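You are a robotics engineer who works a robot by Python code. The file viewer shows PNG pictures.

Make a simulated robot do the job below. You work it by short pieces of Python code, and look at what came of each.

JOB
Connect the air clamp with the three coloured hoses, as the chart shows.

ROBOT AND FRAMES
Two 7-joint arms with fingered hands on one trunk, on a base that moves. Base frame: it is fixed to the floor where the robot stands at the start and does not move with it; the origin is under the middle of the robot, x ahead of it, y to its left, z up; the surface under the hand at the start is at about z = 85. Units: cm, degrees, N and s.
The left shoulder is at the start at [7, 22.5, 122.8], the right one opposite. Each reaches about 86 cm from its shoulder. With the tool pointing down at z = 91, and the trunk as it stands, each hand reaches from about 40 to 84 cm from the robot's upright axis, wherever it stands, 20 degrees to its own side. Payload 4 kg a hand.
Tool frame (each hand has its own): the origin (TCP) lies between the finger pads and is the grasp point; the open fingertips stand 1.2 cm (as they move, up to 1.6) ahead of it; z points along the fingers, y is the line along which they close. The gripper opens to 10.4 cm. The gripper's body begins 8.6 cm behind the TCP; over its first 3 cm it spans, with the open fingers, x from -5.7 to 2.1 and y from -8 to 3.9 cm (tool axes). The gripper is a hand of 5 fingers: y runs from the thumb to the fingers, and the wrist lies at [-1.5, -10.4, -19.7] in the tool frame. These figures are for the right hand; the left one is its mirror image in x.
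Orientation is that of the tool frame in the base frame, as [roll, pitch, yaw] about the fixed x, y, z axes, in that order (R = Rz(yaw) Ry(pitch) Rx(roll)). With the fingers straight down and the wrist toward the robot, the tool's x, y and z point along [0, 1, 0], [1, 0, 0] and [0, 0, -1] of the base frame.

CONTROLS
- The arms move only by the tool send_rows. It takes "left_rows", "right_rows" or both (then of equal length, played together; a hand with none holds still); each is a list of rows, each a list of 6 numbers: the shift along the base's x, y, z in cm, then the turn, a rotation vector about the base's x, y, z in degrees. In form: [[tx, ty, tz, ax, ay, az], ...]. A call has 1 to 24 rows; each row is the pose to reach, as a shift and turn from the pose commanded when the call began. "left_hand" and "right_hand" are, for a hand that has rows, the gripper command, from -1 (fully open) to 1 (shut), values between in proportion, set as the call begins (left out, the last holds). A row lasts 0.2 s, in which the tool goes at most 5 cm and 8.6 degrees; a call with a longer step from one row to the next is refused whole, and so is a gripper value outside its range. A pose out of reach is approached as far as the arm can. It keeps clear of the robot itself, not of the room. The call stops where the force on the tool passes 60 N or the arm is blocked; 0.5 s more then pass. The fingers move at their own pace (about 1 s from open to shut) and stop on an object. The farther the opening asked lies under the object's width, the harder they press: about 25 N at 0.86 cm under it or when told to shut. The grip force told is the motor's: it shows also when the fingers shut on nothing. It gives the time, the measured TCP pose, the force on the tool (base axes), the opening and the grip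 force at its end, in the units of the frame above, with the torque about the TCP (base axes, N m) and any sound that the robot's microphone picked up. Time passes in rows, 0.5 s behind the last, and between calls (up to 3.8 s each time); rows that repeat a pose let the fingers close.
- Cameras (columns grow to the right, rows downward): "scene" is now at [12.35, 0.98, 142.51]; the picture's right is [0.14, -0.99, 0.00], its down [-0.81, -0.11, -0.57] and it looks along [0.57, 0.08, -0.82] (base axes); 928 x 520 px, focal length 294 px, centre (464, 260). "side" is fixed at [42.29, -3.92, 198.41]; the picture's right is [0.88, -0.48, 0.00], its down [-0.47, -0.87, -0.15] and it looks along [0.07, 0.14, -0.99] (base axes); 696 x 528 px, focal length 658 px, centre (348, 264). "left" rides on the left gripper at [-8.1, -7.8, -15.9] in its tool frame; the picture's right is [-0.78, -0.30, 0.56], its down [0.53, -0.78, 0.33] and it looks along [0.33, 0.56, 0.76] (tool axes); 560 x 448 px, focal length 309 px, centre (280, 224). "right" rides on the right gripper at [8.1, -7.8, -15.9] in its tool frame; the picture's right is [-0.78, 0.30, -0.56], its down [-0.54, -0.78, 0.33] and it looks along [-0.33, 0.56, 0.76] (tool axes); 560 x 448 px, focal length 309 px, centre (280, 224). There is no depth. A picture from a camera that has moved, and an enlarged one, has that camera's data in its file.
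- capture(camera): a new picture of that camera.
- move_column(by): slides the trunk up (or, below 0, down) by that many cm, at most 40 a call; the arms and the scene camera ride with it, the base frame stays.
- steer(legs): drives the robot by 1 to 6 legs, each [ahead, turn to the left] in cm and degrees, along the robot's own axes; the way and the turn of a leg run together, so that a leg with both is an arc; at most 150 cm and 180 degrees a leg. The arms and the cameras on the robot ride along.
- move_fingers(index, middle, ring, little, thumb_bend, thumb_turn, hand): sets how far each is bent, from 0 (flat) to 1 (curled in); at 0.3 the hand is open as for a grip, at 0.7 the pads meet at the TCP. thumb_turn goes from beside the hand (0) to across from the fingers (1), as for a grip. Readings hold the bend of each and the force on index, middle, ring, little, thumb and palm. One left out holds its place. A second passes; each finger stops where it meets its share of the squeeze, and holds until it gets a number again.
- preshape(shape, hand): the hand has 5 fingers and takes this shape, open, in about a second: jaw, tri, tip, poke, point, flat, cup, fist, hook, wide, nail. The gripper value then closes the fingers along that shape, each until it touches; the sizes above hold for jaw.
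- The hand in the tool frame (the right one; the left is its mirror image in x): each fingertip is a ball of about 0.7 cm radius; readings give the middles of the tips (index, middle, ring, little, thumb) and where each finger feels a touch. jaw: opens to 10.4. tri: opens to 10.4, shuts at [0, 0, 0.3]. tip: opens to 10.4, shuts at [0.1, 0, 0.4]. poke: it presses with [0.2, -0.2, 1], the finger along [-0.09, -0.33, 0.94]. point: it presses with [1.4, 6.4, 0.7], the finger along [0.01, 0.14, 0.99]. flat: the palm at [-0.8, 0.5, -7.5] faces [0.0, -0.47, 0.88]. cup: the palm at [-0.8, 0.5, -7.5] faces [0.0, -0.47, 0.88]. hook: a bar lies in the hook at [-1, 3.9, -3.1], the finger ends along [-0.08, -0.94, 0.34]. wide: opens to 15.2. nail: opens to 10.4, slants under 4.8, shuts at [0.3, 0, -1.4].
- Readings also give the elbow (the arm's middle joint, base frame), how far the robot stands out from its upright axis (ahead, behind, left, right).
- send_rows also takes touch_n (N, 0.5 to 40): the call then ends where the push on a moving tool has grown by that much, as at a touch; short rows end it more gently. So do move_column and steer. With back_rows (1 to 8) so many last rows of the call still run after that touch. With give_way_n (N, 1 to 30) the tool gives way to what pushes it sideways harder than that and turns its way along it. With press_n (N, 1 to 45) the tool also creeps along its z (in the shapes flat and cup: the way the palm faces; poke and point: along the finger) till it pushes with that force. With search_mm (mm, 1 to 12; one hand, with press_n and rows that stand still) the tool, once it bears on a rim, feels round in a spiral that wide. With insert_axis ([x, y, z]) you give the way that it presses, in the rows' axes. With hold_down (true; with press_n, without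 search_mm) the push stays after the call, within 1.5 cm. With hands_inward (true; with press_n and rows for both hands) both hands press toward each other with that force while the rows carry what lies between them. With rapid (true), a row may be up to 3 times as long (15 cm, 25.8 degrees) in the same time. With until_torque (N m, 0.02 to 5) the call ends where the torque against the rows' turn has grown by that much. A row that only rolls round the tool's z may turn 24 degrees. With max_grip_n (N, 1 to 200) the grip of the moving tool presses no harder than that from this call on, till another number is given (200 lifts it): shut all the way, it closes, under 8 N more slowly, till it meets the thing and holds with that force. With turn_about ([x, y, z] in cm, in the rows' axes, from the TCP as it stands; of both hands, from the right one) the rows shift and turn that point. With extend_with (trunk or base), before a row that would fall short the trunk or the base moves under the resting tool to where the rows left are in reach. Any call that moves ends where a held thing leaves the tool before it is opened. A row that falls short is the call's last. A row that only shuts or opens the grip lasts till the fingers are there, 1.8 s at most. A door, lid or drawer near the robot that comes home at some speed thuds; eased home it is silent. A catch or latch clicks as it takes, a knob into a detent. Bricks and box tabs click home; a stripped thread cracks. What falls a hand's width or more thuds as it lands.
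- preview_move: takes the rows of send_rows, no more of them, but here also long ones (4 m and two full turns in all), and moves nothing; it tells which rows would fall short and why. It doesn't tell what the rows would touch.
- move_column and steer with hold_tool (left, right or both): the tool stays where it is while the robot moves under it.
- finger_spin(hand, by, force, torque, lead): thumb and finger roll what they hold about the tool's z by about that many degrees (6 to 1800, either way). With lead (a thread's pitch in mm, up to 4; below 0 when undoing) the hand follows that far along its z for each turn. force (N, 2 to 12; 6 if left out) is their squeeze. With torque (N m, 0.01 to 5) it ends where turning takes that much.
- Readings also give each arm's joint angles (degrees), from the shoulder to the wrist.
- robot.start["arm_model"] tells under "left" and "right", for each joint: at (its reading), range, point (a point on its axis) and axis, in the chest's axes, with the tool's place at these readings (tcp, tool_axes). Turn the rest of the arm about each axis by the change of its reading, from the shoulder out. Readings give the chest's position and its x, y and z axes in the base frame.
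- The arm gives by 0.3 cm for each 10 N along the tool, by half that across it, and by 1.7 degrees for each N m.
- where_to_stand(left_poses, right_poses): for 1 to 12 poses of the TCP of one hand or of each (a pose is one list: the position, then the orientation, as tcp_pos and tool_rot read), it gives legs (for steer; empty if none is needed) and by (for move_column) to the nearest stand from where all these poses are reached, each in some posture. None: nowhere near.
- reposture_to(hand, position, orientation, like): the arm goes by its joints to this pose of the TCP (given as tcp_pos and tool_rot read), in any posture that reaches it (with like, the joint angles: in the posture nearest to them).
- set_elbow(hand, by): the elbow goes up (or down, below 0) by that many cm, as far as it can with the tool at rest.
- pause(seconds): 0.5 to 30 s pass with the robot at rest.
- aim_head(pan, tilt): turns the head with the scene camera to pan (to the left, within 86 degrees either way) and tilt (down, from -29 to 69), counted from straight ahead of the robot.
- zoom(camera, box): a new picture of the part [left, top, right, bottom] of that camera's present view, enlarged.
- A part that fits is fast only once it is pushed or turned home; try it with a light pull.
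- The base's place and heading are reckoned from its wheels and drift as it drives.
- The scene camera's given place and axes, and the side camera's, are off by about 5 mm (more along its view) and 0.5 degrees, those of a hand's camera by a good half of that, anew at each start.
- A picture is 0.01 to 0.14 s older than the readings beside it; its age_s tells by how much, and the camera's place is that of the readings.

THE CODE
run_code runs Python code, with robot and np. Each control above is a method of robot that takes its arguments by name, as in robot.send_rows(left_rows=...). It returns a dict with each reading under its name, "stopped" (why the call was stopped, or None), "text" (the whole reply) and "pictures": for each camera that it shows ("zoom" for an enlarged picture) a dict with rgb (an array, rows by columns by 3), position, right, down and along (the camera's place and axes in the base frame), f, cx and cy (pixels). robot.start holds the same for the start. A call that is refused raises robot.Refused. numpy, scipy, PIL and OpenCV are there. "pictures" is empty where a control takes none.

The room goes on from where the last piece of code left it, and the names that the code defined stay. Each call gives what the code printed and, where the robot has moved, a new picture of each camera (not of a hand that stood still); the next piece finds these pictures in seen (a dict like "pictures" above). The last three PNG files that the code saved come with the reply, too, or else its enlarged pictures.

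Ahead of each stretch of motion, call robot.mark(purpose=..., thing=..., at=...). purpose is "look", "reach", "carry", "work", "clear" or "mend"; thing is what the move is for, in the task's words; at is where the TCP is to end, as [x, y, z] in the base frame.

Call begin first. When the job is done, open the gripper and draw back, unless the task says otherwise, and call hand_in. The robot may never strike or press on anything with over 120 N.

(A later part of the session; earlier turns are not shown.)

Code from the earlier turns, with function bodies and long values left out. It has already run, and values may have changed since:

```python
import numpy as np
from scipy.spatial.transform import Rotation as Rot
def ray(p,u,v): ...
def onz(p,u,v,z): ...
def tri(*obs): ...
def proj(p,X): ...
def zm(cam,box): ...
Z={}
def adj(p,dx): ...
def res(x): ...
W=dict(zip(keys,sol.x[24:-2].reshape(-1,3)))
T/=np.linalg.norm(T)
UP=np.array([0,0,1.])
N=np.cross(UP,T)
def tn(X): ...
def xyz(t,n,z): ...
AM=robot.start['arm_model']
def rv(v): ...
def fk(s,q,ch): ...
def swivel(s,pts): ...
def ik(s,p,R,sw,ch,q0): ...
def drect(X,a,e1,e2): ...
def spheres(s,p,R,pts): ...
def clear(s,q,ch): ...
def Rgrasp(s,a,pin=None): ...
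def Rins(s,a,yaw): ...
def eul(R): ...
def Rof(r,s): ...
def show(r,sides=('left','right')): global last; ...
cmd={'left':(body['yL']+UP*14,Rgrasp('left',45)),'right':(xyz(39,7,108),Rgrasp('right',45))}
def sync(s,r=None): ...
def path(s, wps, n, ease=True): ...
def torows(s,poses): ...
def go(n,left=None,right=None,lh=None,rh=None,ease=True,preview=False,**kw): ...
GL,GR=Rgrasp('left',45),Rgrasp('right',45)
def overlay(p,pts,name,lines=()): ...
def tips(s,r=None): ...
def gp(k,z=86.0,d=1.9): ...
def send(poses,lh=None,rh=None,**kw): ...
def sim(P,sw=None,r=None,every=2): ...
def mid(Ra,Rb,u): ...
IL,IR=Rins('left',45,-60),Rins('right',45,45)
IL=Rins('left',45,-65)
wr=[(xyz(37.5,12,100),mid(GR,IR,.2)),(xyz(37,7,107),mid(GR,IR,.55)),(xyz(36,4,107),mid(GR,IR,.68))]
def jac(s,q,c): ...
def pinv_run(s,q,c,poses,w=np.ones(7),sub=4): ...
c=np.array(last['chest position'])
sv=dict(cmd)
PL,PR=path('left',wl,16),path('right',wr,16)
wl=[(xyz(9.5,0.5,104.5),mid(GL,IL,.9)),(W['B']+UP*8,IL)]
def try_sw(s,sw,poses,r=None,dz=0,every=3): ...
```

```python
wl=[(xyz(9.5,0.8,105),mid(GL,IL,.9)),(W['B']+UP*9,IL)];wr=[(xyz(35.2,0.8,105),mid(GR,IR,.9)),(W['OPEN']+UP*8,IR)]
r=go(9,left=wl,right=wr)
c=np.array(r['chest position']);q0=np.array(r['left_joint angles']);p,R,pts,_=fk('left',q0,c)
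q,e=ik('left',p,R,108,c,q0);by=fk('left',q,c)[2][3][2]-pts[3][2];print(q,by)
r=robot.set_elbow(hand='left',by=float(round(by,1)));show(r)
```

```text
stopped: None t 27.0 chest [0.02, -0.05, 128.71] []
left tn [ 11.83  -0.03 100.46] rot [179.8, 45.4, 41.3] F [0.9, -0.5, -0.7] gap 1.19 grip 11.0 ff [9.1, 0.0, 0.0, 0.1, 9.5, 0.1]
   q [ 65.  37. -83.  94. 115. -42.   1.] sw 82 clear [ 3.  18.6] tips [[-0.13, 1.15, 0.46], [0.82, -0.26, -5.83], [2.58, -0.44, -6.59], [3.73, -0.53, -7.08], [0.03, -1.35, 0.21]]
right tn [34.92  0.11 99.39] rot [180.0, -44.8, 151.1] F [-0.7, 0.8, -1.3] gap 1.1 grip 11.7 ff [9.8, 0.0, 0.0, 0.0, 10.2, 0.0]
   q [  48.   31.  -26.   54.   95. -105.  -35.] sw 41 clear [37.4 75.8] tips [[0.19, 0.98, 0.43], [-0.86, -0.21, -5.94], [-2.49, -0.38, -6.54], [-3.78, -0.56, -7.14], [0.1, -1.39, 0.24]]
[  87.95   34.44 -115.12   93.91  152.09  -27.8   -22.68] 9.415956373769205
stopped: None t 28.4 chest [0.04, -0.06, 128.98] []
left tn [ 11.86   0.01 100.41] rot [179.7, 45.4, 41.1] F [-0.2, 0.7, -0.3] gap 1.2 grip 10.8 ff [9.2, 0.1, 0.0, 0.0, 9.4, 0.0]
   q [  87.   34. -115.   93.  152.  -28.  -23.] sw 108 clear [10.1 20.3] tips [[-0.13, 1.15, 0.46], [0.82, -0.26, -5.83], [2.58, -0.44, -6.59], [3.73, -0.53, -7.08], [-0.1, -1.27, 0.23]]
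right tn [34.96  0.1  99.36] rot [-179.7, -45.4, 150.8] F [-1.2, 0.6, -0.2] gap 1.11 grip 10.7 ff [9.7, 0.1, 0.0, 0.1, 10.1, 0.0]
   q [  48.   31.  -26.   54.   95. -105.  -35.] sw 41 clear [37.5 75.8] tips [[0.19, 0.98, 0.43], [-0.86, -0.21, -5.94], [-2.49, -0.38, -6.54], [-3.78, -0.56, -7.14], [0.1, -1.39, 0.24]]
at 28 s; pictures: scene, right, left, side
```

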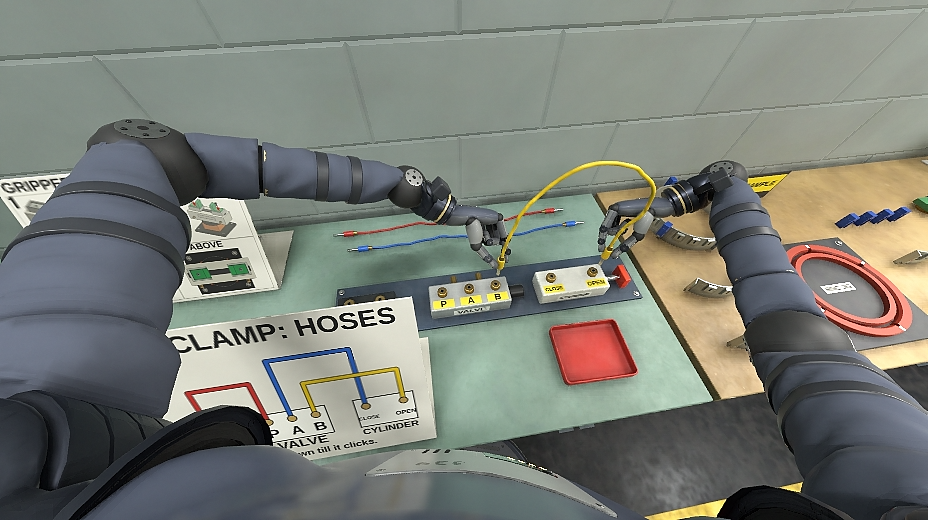

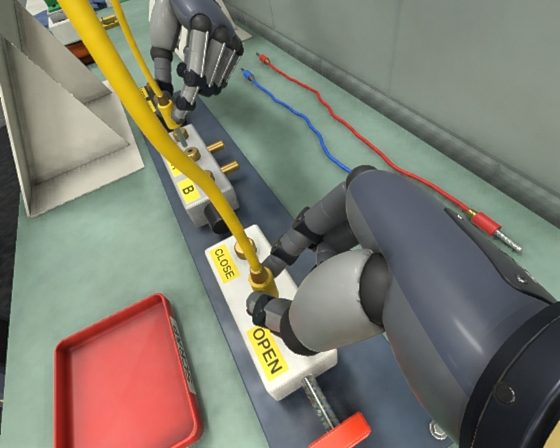

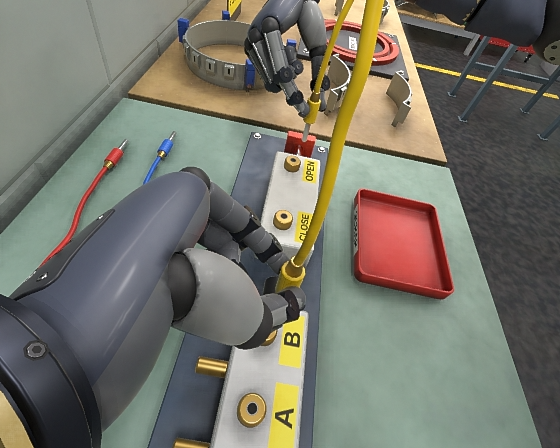

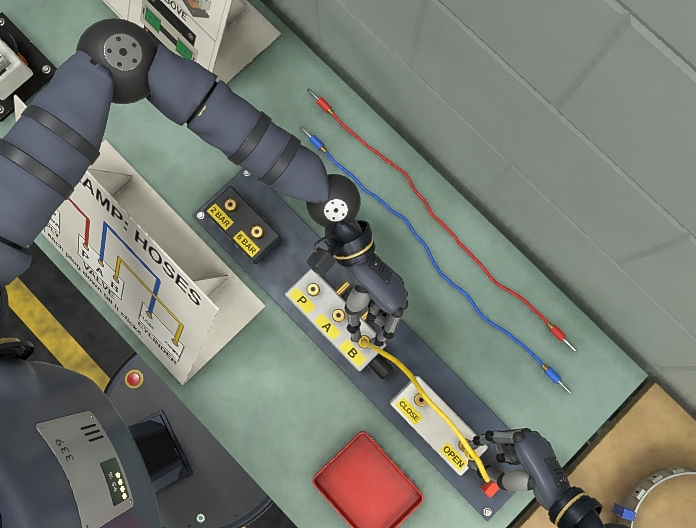

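```python
Z['sc_hB']=zm('scene',[455,240,545,296]);Z['right_hB']=zm('right',[130,85,230,195]);Z['side_hB']=zm('side',[300,280,410,370])
```

```text
at 28 s; pictures: 058_zoom.png, 059_zoom.png, 060_zoom.png
```

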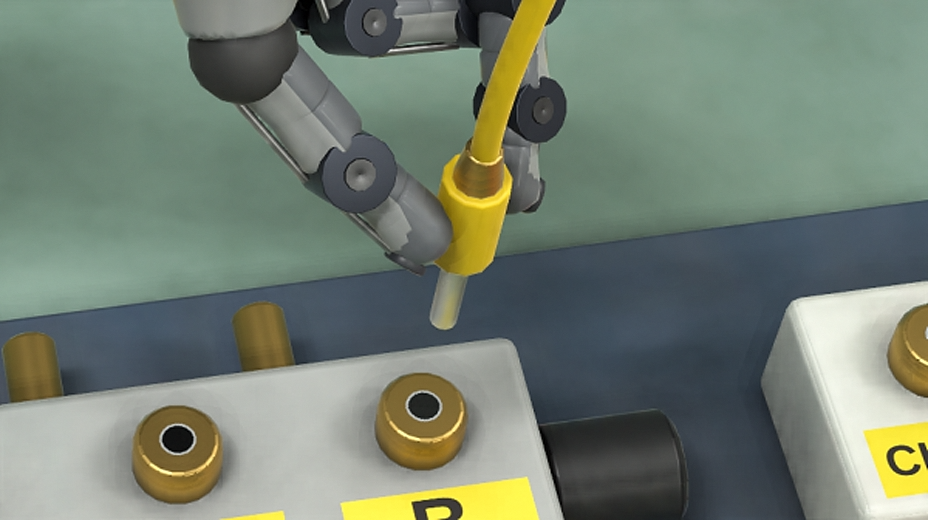

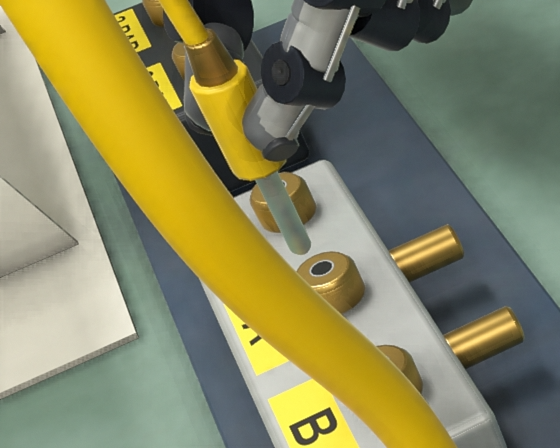

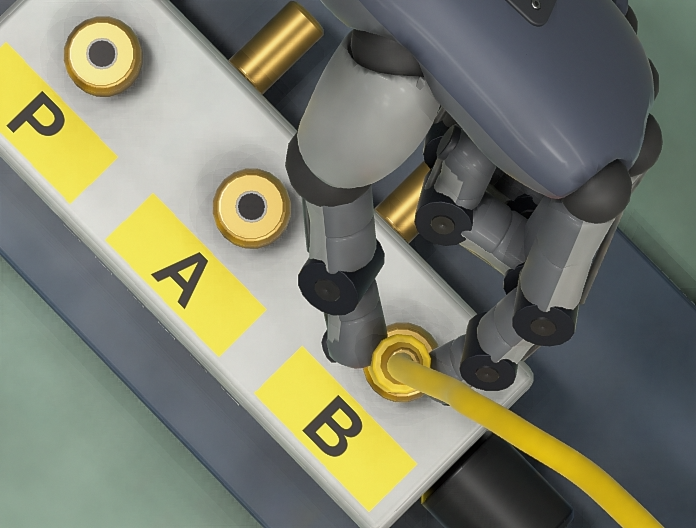

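```python
Z['sc_hO']=zm('scene',[545,228,645,288]);Z['left_hO']=zm('left',[250,85,360,235]);Z['side_hO']=zm('side',[410,390,520,490])
```

```text
at 28 s; pictures: 061_zoom.png, 062_zoom.png, 063_zoom.png
```

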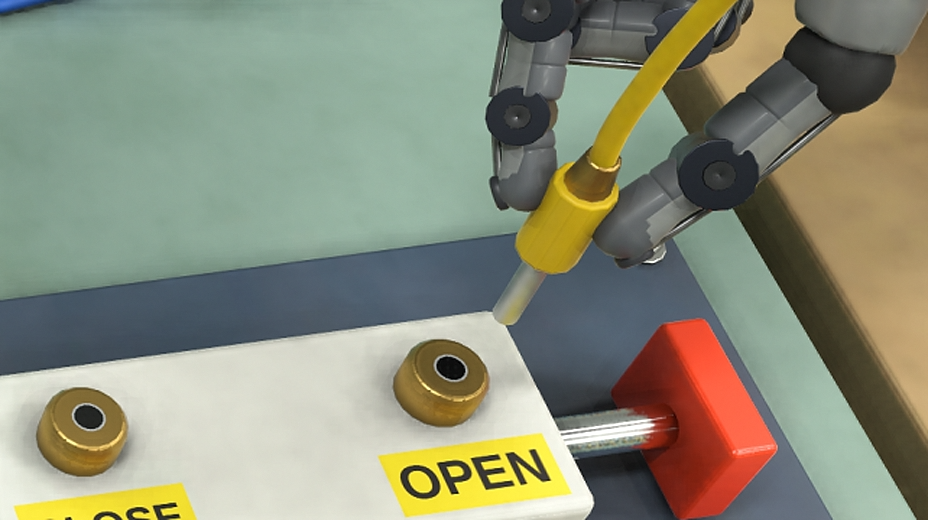

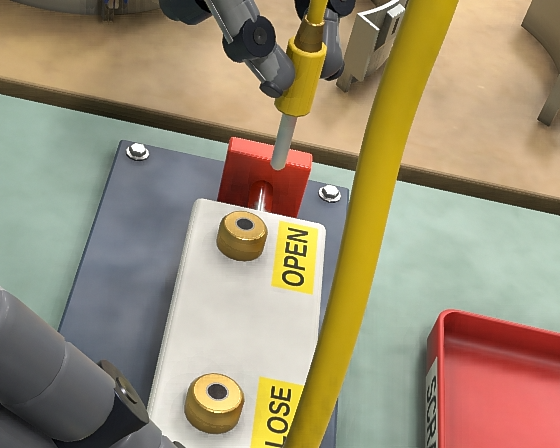

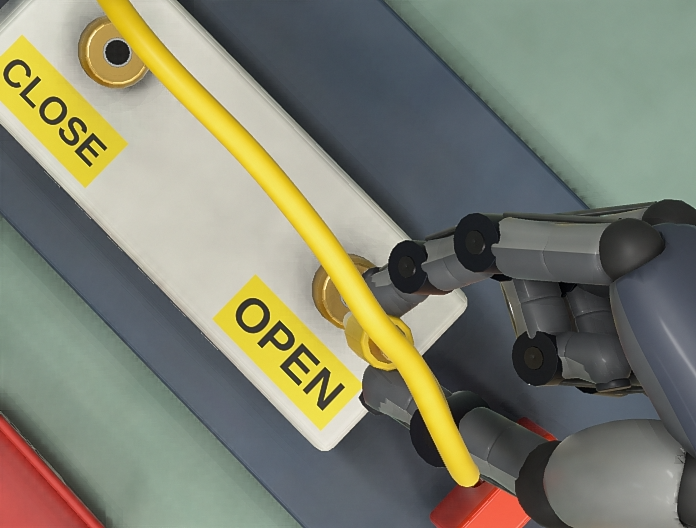

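```python
def tie(p,refs):
    q=dict(p);d=np.mean([np.array([u,v])-proj(p,W[k]) for k,u,v in refs],axis=0)
    q['cx']=p['cx']+d[0];q['cy']=p['cy']+d[1];return q
plug={}
def measure(s,views):
    # views: (picture, refs, tip-ball px or None, cone-top px or None)
    ps=[(tie(Z[k],refs),a,b) for k,refs,a,b in views]
    tip,e1=tri(*[(p,*a) for p,a,b in ps if a]);top,e2=tri(*[(p,*b) for p,a,b in ps if b])
    ax=tip-top;L=np.linalg.norm(ax);ax/=L
    p,R=np.array(last[s+'_tcp_pos']),Rof(last,s)
    plug[s]=(R.T@(tip+ax*.29-p),R.T@ax)
    print(s,'tip',tn(tip+ax*.29),e1,'top',tn(top),e2,'len %.2f'%L,'tilt t,n',np.degrees([ax@T,ax@N]),'in tool',plug[s])
measure('left',[('sc_hB',[('B',423,405)],(444,316),(486,155)),('right_hB',[('A',322,268)],(299,243),(201,42)),('side_hB',[('A',252,205)],None,(401,367))])
measure('right',[('sc_hO',[('OPEN',450,368)],(506,311),(604,158)),('left_hO',[('OPEN',244,224)],(277,162),(315,20))])
```

```text
left tip [11.9  -0.48 95.95] [0.01, 0.01] top [ 12.19  -0.53 102.43] [0.07, 0.05, 0.09] len 6.20 tilt t,n [-2.58  0.44] in tool (array([ 2.85, -0.19,  3.46]), array([ 0.73, -0.04,  0.68]))
right tip [34.61 -0.61 94.78] [0.06, 0.06] top [ 34.56  -0.55 101.25] [0.14, 0.14] len 6.19 tilt t,n [ 0.44 -0.53] in tool (array([-2.74, -0.24,  3.75]), array([-0.71, -0.01,  0.7 ]))
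at 28 s; pictures: none, as the robot has not moved
```

```python
def align(s,R):
    a=R@plug[s][1];v=np.cross(a,-UP);return Rot.from_rotvec(v/np.linalg.norm(v)*np.arcsin(np.linalg.norm(v))).as_matrix()@R
def over(s,k,h,R): return (W[k]+UP*h-R@plug[s][0],R)
IL1,IR1=align('left',IL),align('right',IR)
r=go(6,left=[over('left','B',0.6,IL1)],right=[over('right','OPEN',0.6,IR1)])
Z['sc_iB']=zm('scene',[455,240,625,300]);Z['right_iB']=zm('right',[140,110,240,210]);Z['left_iO']=zm('left',[240,95,350,205])
```

```text
stopped: None t 30.0 chest [0.03, 0.03, 128.79] []
left tn [11.6   0.6  96.48] rot [176.7, 46.9, 39.1] F [0.2, 0.7, 0.3] gap 1.16 grip 11.1 ff [9.3, 0.0, 0.0, 0.0, 9.6, 0.1]
   q [  74.   36. -104.   88.  144.  -32.  -24.] sw 99 clear [ 5.8 18.8] tips [[-0.23, 1.16, 0.28], [0.82, -0.26, -5.83], [2.58, -0.44, -6.59], [3.73, -0.53, -7.08], [-0.01, -1.25, 0.3]]
right tn [35.31  0.77 96.55] rot [179.7, -45.7, 151.3] F [0.2, -0.5, -0.3] gap 1.1 grip 11.7 ff [9.9, 0.0, 0.1, 0.0, 10.1, 0.1]
   q [  50.   29.  -27.   46.   93. -104.  -41.] sw 41 clear [36.9 75.9] tips [[0.19, 0.98, 0.43], [-0.86, -0.21, -5.94], [-2.49, -0.38, -6.54], [-3.78, -0.56, -7.14], [0.1, -1.39, 0.24]]
at 30 s; pictures: scene, right, left, side, 065_zoom.png, 066_zoom.png, 067_zoom.png
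```

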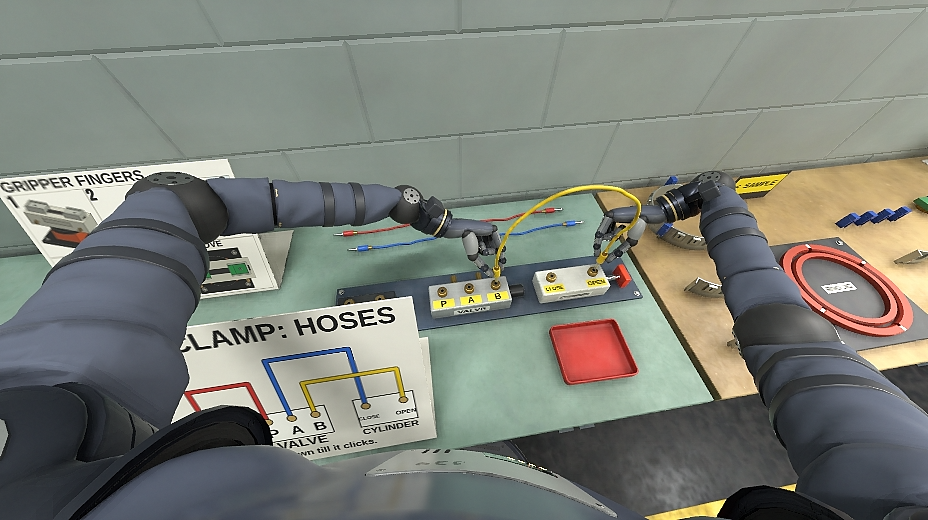

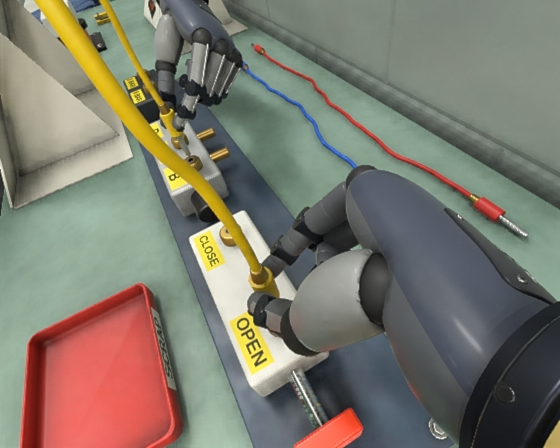

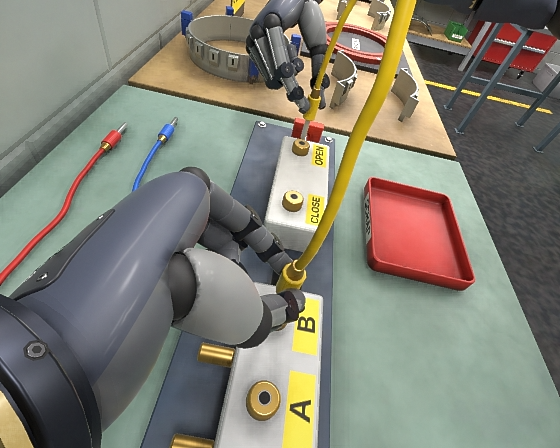

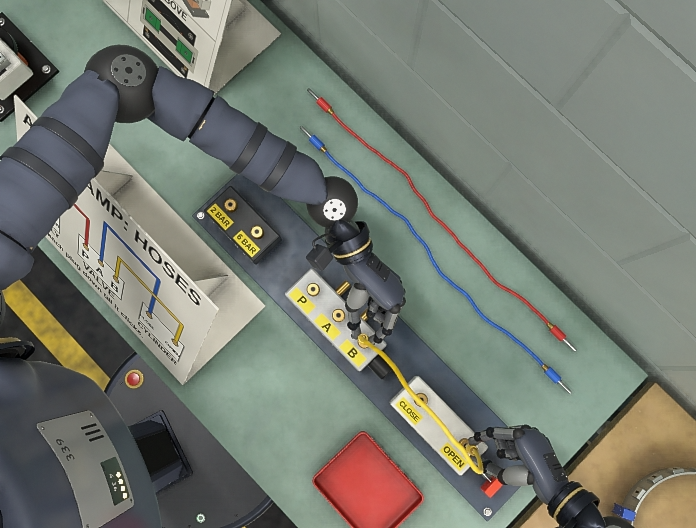

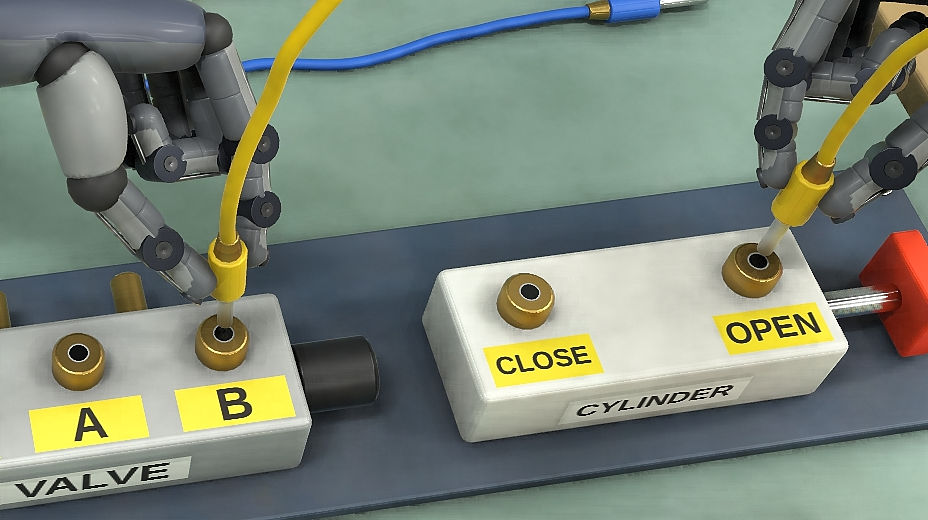

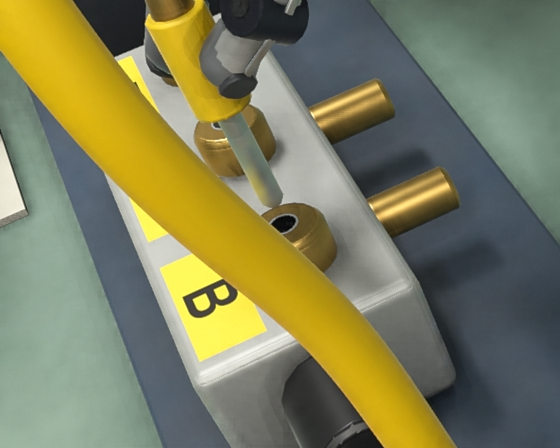

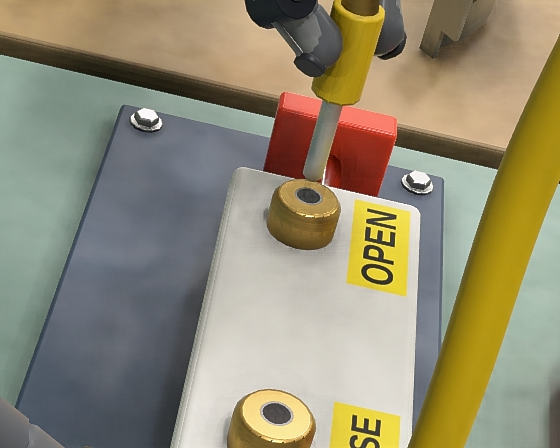

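```python
a,e=tri((tie(Z['sc_iB'],[('B',224,333)]),225,320),(tie(Z['right_iB'],[('B',284,224)]),270,194));print(tn(a),e)
b,e=tri((tie(Z['sc_iB'],[('OPEN',758,261)]),766,247),(tie(Z['left_iO'],[('OPEN',308,196)]),314,171));print(tn(b),e)
dl=(W['B']-a)*[1,1,0];dr=(W['OPEN']-b)*[1,1,0];print(dl,dr)
if max(np.linalg.norm(dl),np.linalg.norm(dr))<0.25:
    robot.mark(purpose='work',thing='yellow plugs into B and OPEN',at=list(cmd['left'][0]-UP*3.5))
    hs=[.2,.4,.6,.8,1.1,1.4,1.7,2.0,2.3,2.55,2.8,3.0,3.15,3.3,3.45,3.6]
    r=send({'left':[(cmd['left'][0]+dl-UP*h,IL1) for h in hs],'right':[(cmd['right'][0]+dr-UP*h,IR1) for h in hs]},touch_n=4)
    print(r['text'][:300])
    Z['sc_iB']=zm('scene',[455,240,625,300])
```

```text
[11.93  0.06 92.36] [0.01, 0.01]
[34.79  0.09 92.35] [0.04, 0.04]
[-0.01 -0.04 -0.  ] [-0.05 -0.01 -0.  ]
stopped: stopped in row 10 (right hand): the force on the tool changed by as much as was asked; the commanded pose now lies on the row's line, as far along as the tool got t 32.6 chest [0.04, -0.13, 129.07] []
left tn [11.58  0.68 94.6 ] rot [176.7, 46.9, 39.1] F [1.4, 1.4, -0.7] gap 1.15 grip 17.3 ff [15.1, 0.0, 0.0, 0.0, 15.3, 0.0]
   q [  70.   35. -100.   86.  140.  -33.  -24.] sw 95 clear [ 4.3 18.9] tips [[-0.23, 1.18, 0.4], [0.82, -0.26, -5.83], [2.58, -0.44, -6.59], [3.73, -0.53, -7.08], [-0.09, -1.13, 0.27]]
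right tn [35.38  0.77 94.68] rot [179.7, -45.7, 151.3] F [0.1, -0.7, 0.6] gap 0.95 grip 17.5 ff [15.3, 0.0, 0.0, 0.0, 15.5, 0.0]
   q [  50.   27.  -28.   42.   92. -103.  -44.] sw 41 clear [36.9 75.9] tips [[0.3, 0.96, 0.4], [-0.86, -0.21, -5.94], [-2.49, -0.38, -6.54], [-3.78, -0.56, -7.14], [0.07, -1.37, 0.15]]
time_s: 32.6
left_tcp_pos: [46.69, -0.98, 94.6]
left_tool_rot: [176.7, 46.9, 39.1]
left_ft_force: [1.4, 1.4, -0.7]
left_ft_torque: [0.06, 0.01, -0.01]
left_finger_gap: 1.15
left_finger_force: 17.3
left_shape: tip
left_bend: [0.67, 1.0, 1.0, 1.0, 0.66, 1.0]
left_finger forces: [15.1, 0.0, 0.0, 0.0, 1
at 33 s; pictures: scene, right, left, side, 070_zoom.png
```

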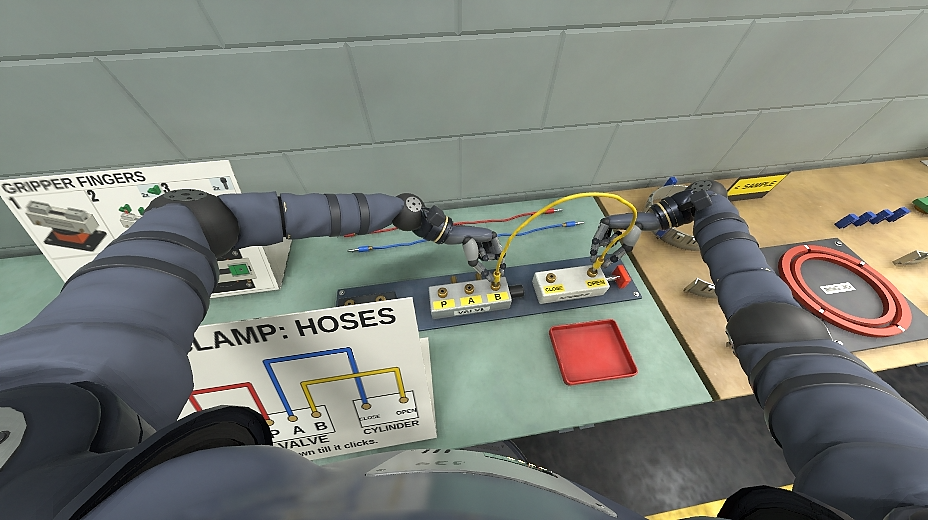

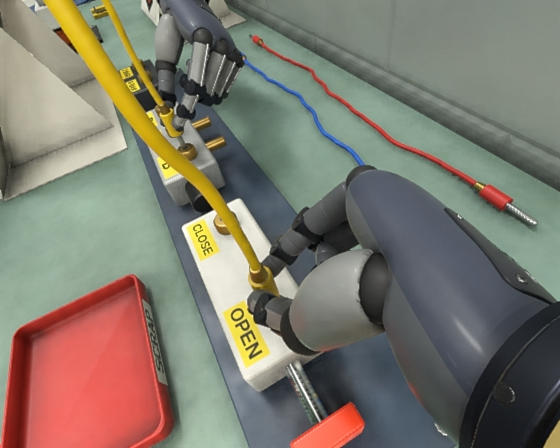

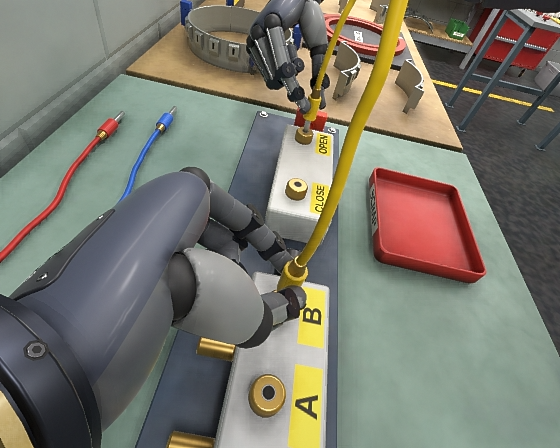

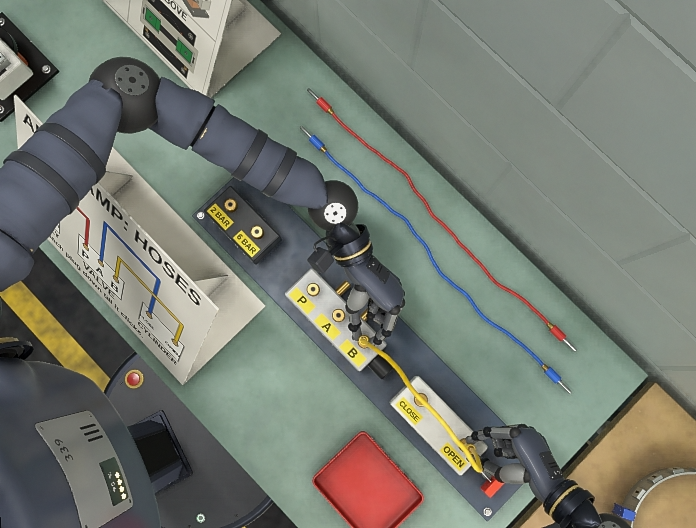

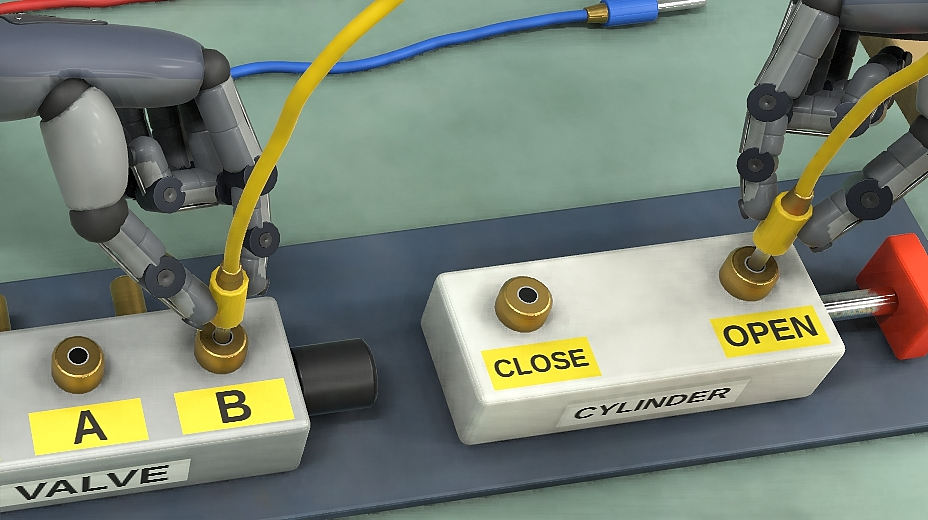

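```python
hs=[.2,.4,.6,.8,1.0,1.2,1.4,1.55,1.7,1.85,1.95]
r=send({'left':[(cmd['left'][0]-UP*h,IL1) for h in hs],'right':[(cmd['right'][0]-UP*h,IR1) for h in hs]},touch_n=18)
print([k for k in r if k not in robot.start]);print(r['text'][-500:])
Z['sc_iB']=zm('scene',[455,240,625,300]);Z['right_iB']=zm('right',[130,100,230,200]);Z['left_iO']=zm('left',[250,75,360,185])
```

```text
stopped: None t 35.4 chest [-0.31, 0.02, 129.03] []
left tn [11.75  0.65 93.51] rot [175.3, 47.2, 37.7] F [1.6, -0.1, 13.9] gap 1.08 grip 25.3 ff [24.4, 0.0, 0.0, 0.0, 23.8, 0.0]
   q [ 66.  34. -98.  83. 140. -35. -27.] sw 93 clear [ 3.1 19.1] tips [[-0.12, 1.08, 0.29], [0.82, -0.26, -5.83], [2.58, -0.44, -6.59], [3.73, -0.53, -7.08], [-0.31, -1.0, 0.23]]
right tn [35.25  0.81 93.66] rot [178.3, -45.2, 152.2] F [0.7, -1.6, 16.6] gap 0.83 grip 25.2 ff [23.9, 0.0, 0.0, 0.0, 25.4, 0.0]
   q [  50.   26.  -28.   38.   92. -102.  -48.] sw 41 clear [36.7 75.8] tips [[0.12, 0.87, 0.38], [-0.86, -0.21, -5.94], [-2.49, -0.38, -6.54], [-3.78, -0.56, -7.14], [0.43, -1.32, 0.16]]
['left_touch', 'right_touch', "left joints allow a turn about the tool's z of", "right joints allow a turn about the tool's z of"]
0.34]]
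right_joint angles: [50.5, 26.3, -27.8, 37.6, 91.5, -102.2, -48.2]
right_elbow: [31.21, -36.43, 111.38]
left joints allow a turn about the tool's z of: [80.0, -180.0]
right joints allow a turn about the tool's z of: [160.0, -10.0]
trunk travel left (down, up): [-78.6, 15.4]
robot x, y, heading: [0.02, 0.0, 0.2]
stands out: [66.3, 27.0, 46.5, 45.8]
chest position: [-0.31, 0.02, 129.03]
chest axes: [[1.0, 0.0, 0.0023], [0.0, 1.0, -0.0005], [-0.0023, 0.0005, 1.0]]
head pan, tilt: [7.8, 55.2]
at 35 s; pictures: scene, right, left, side, 073_zoom.png, 074_zoom.png, 075_zoom.png
```

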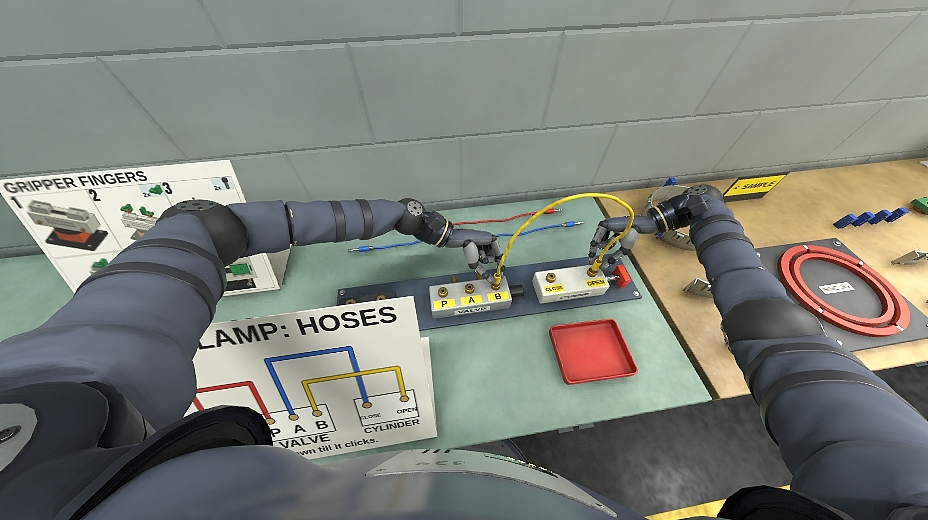

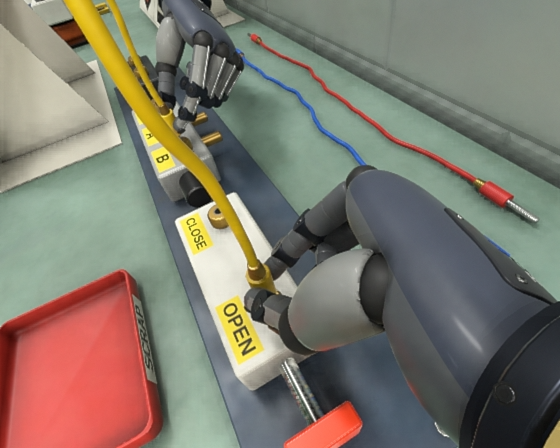

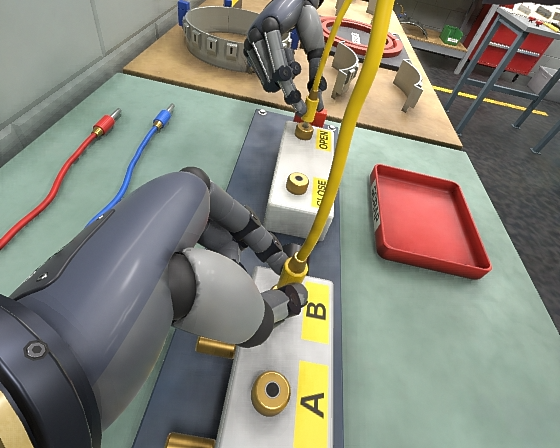

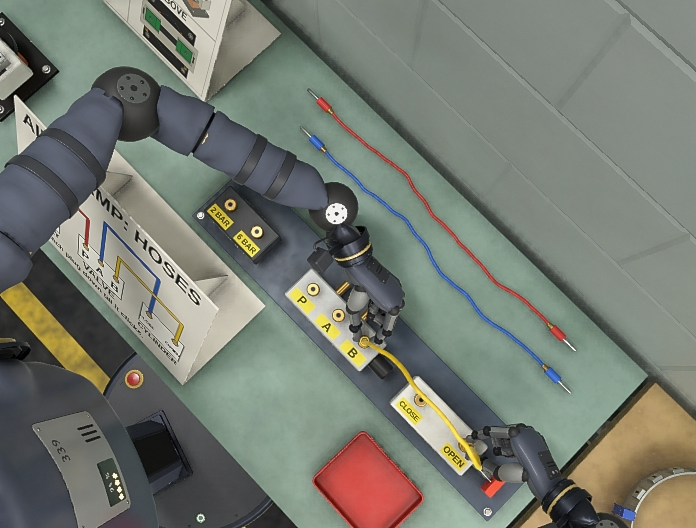

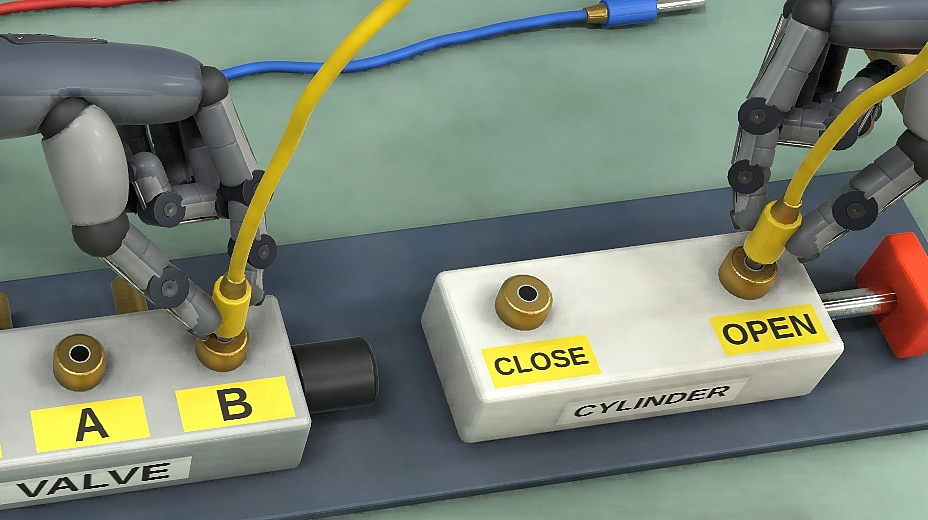

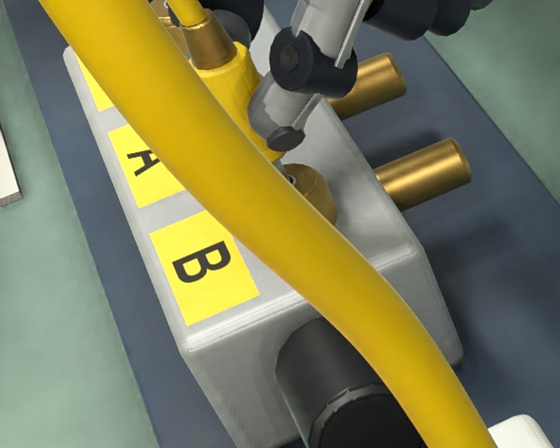

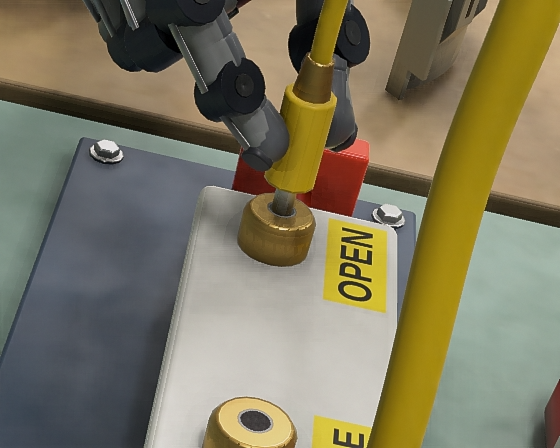

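```python
hs=[.15,.3,.45,.6,.75,.9,1.0]
r=send({'right':[(cmd['right'][0]-UP*h,IR1) for h in hs]},touch_n=14)
print([k for k in r if k not in robot.start]);print(r['right_touch'],r['right_ft_torque'],r['left_ft_force'],r['left_tcp_pos'])
Z['sc_iB']=zm('scene',[455,240,625,300]);Z['left_iO']=zm('left',[265,80,345,160])
```

```text
stopped: None t 37.3 chest [-0.3, -0.0, 129.03] ['heard: snap']
right tn [35.22  0.87 92.61] rot [178.3, -45.2, 152.2] F [1.6, -3.1, 14.4] gap 0.93 grip 24.5 ff [24.7, 0.1, 0.0, 0.0, 26.8, 0.1]
   q [  51.   26.  -28.   35.   91. -102.  -50.] sw 41 clear [36.5 75.7] tips [[0.12, 0.87, 0.38], [-0.86, -0.21, -5.94], [-2.49, -0.38, -6.54], [-3.78, -0.56, -7.14], [0.31, -1.45, 0.19]]
['left_touch', 'right_touch', "right joints allow a turn about the tool's z of", 'heard']
[[0.19, 0.52, 0.43], None, None, None, [0.42, -0.99, 0.27]] [0.06, 0.08, 0.0] [1.5, -0.1, 13.7] [46.7, -1.16, 93.52]
at 37 s; pictures: scene, right, side, 078_zoom.png, 079_zoom.png
```

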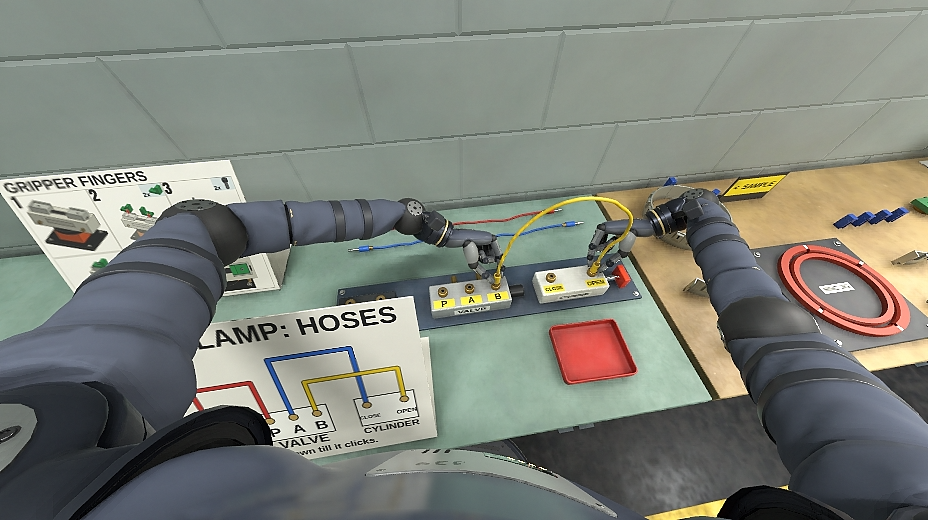

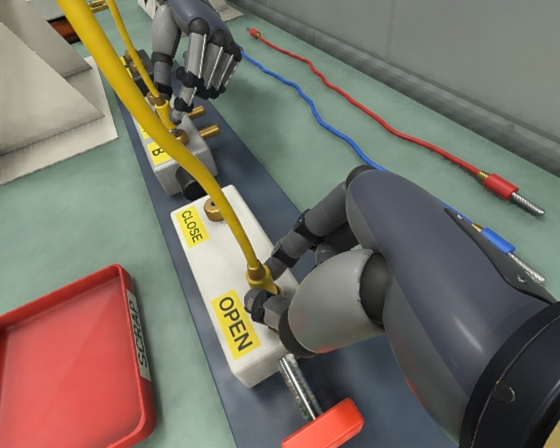

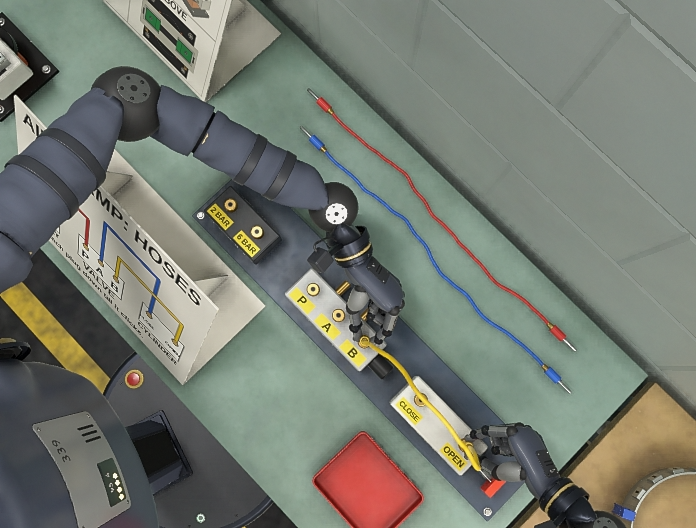

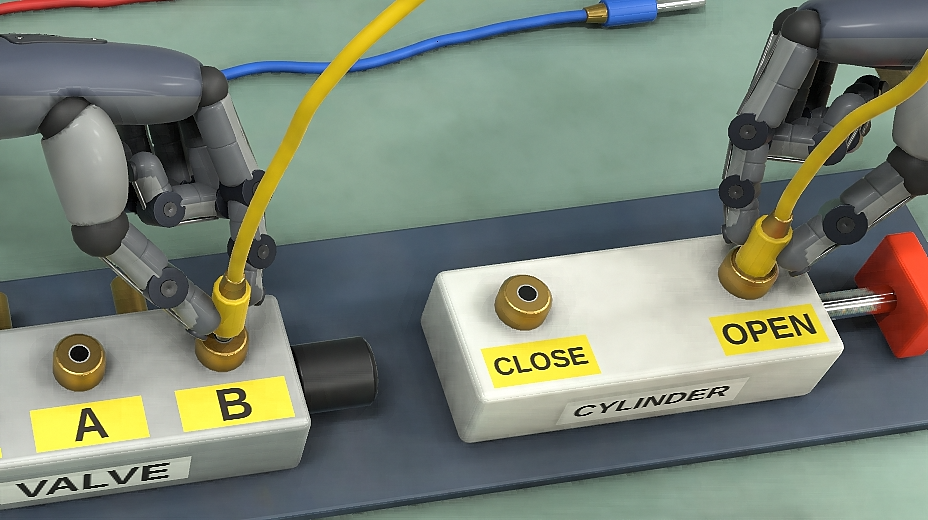

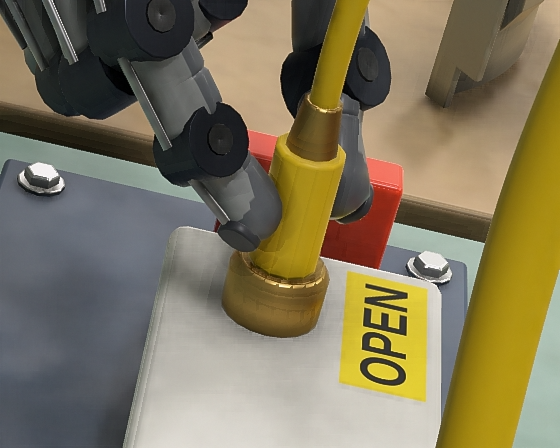

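```python
hs=[.15,.3,.45,.6,.75,.9,1.05]
r=send({'left':[(cmd['left'][0]-UP*h,IL1) for h in hs]},touch_n=16)
Z['sc_iB']=zm('scene',[455,240,625,300]);Z['right_iB']=zm('right',[125,85,215,165])
```

```text
stopped: None t 39.0 chest [-0.3, -0.01, 129.03] ['heard: snap']
left tn [11.77  0.54 92.59] rot [175.3, 47.1, 37.7] F [2.0, -0.4, 15.0] gap 1.08 grip 25.0 ff [25.1, 0.1, 0.0, 0.0, 23.9, 0.0]
   q [ 65.  33. -97.  82. 140. -35. -28.] sw 93 clear [ 2.5 19.1] tips [[-0.12, 1.08, 0.29], [0.82, -0.26, -5.83], [2.58, -0.44, -6.59], [3.73, -0.53, -7.08], [-0.1, -1.15, 0.18]]
at 39 s; pictures: scene, left, side, 082_zoom.png, 083_zoom.png
```

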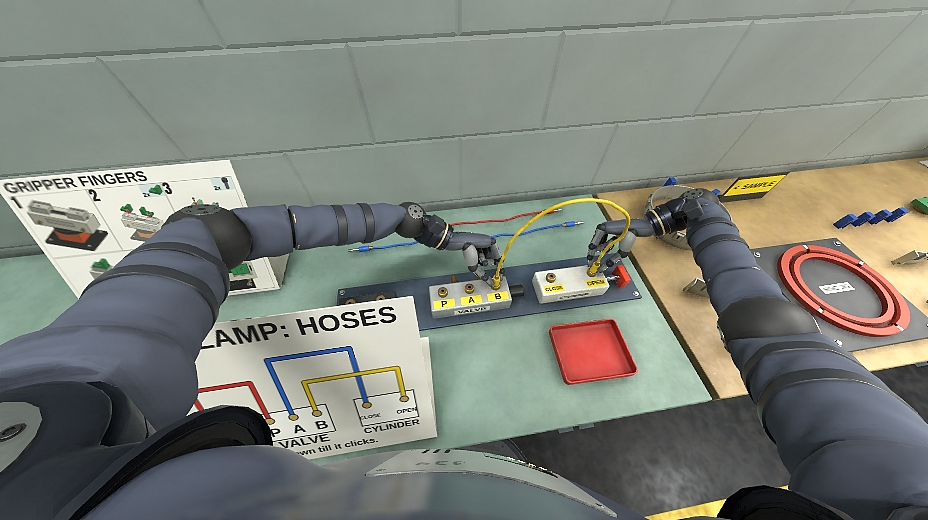

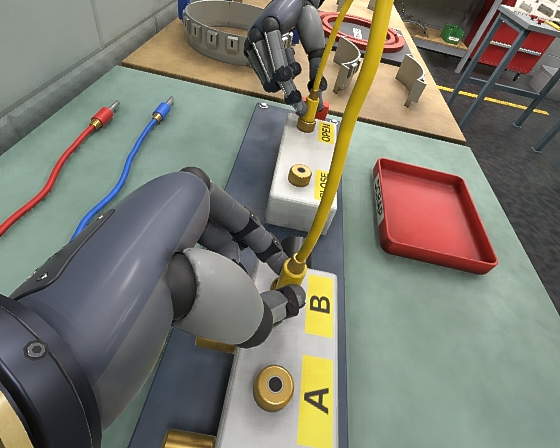

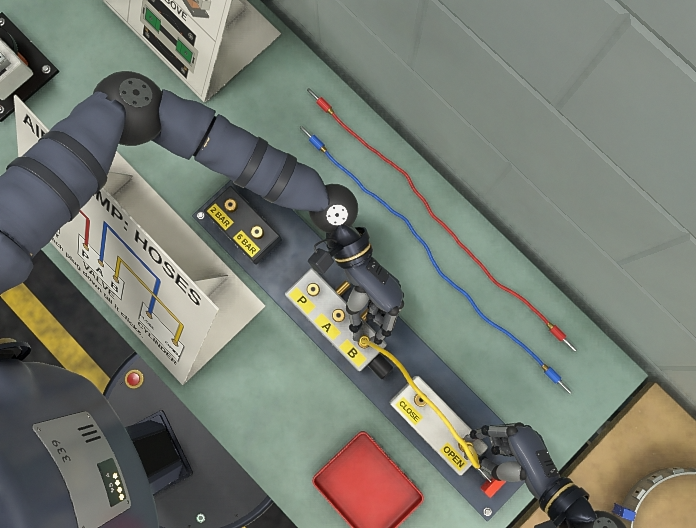

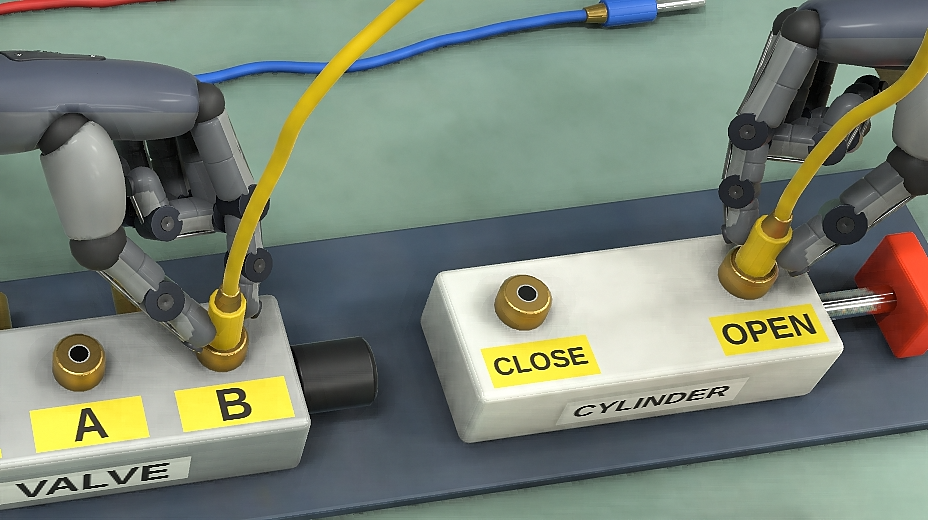

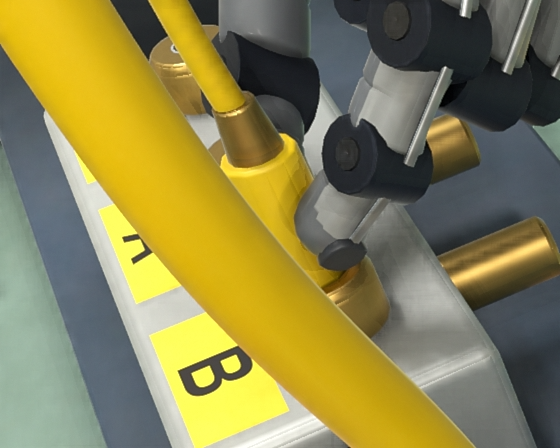

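```python
robot.mark(purpose='work',thing='light pull on the yellow plugs',at=list(cmd['left'][0]+UP*1.25))
hs=[.35,.7,.95,1.15,1.3,1.3,1.3]
r=send({'left':[(cmd['left'][0]+UP*h,IL1) for h in hs],'right':[(cmd['right'][0]+UP*h,IR1) for h in hs]})
print([ (k,r[k]) for k in r if 'mean' in k])
Z['sc_iB']=zm('scene',[455,240,625,300]);Z['left_iO']=zm('left',[265,80,345,160])
```

```text
stopped: stopped in row 7 (left hand): the held thing left the tool; the commanded pose is now the measured one t 40.7 chest [0.12, -0.1, 129.05] []
left tn [11.78  1.44 92.96] rot [176.2, 46.8, 39.0] F [5.3, 0.6, -1.1] gap 0.59 grip 4.9 ff [0.0, 0.0, 0.0, 0.0, 0.0, 0.0]
   q [ 66.  34. -97.  82. 139. -35. -26.] sw 93 clear [ 3.1 18.8] tips [[-0.28, 0.49, 0.28], [0.79, -0.32, -5.6], [2.5, -0.47, -6.38], [3.57, -0.63, -6.78], [0.49, -0.2, -0.14]]
right tn [35.26  0.76 93.01] rot [179.3, -45.3, 151.6] F [-1.8, 0.6, -0.3] gap 0.91 grip 16.1 ff [15.1, 0.0, 0.0, 0.0, 15.3, 0.0]
   q [  50.   26.  -28.   39.   91. -102.  -48.] sw 41 clear [36.6 75.8] tips [[0.13, 0.86, 0.38], [-0.86, -0.21, -5.94], [-2.51, -0.31, -6.63], [-3.78, -0.56, -7.14], [0.05, -1.36, 0.29]]
[('left_mean force', [10.53, -2.1, -3.92]), ('right_mean force', [-1.19, 1.84, -1.44])]
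at 41 s; pictures: scene, right, left, side, 086_zoom.png, 087_zoom.png
```

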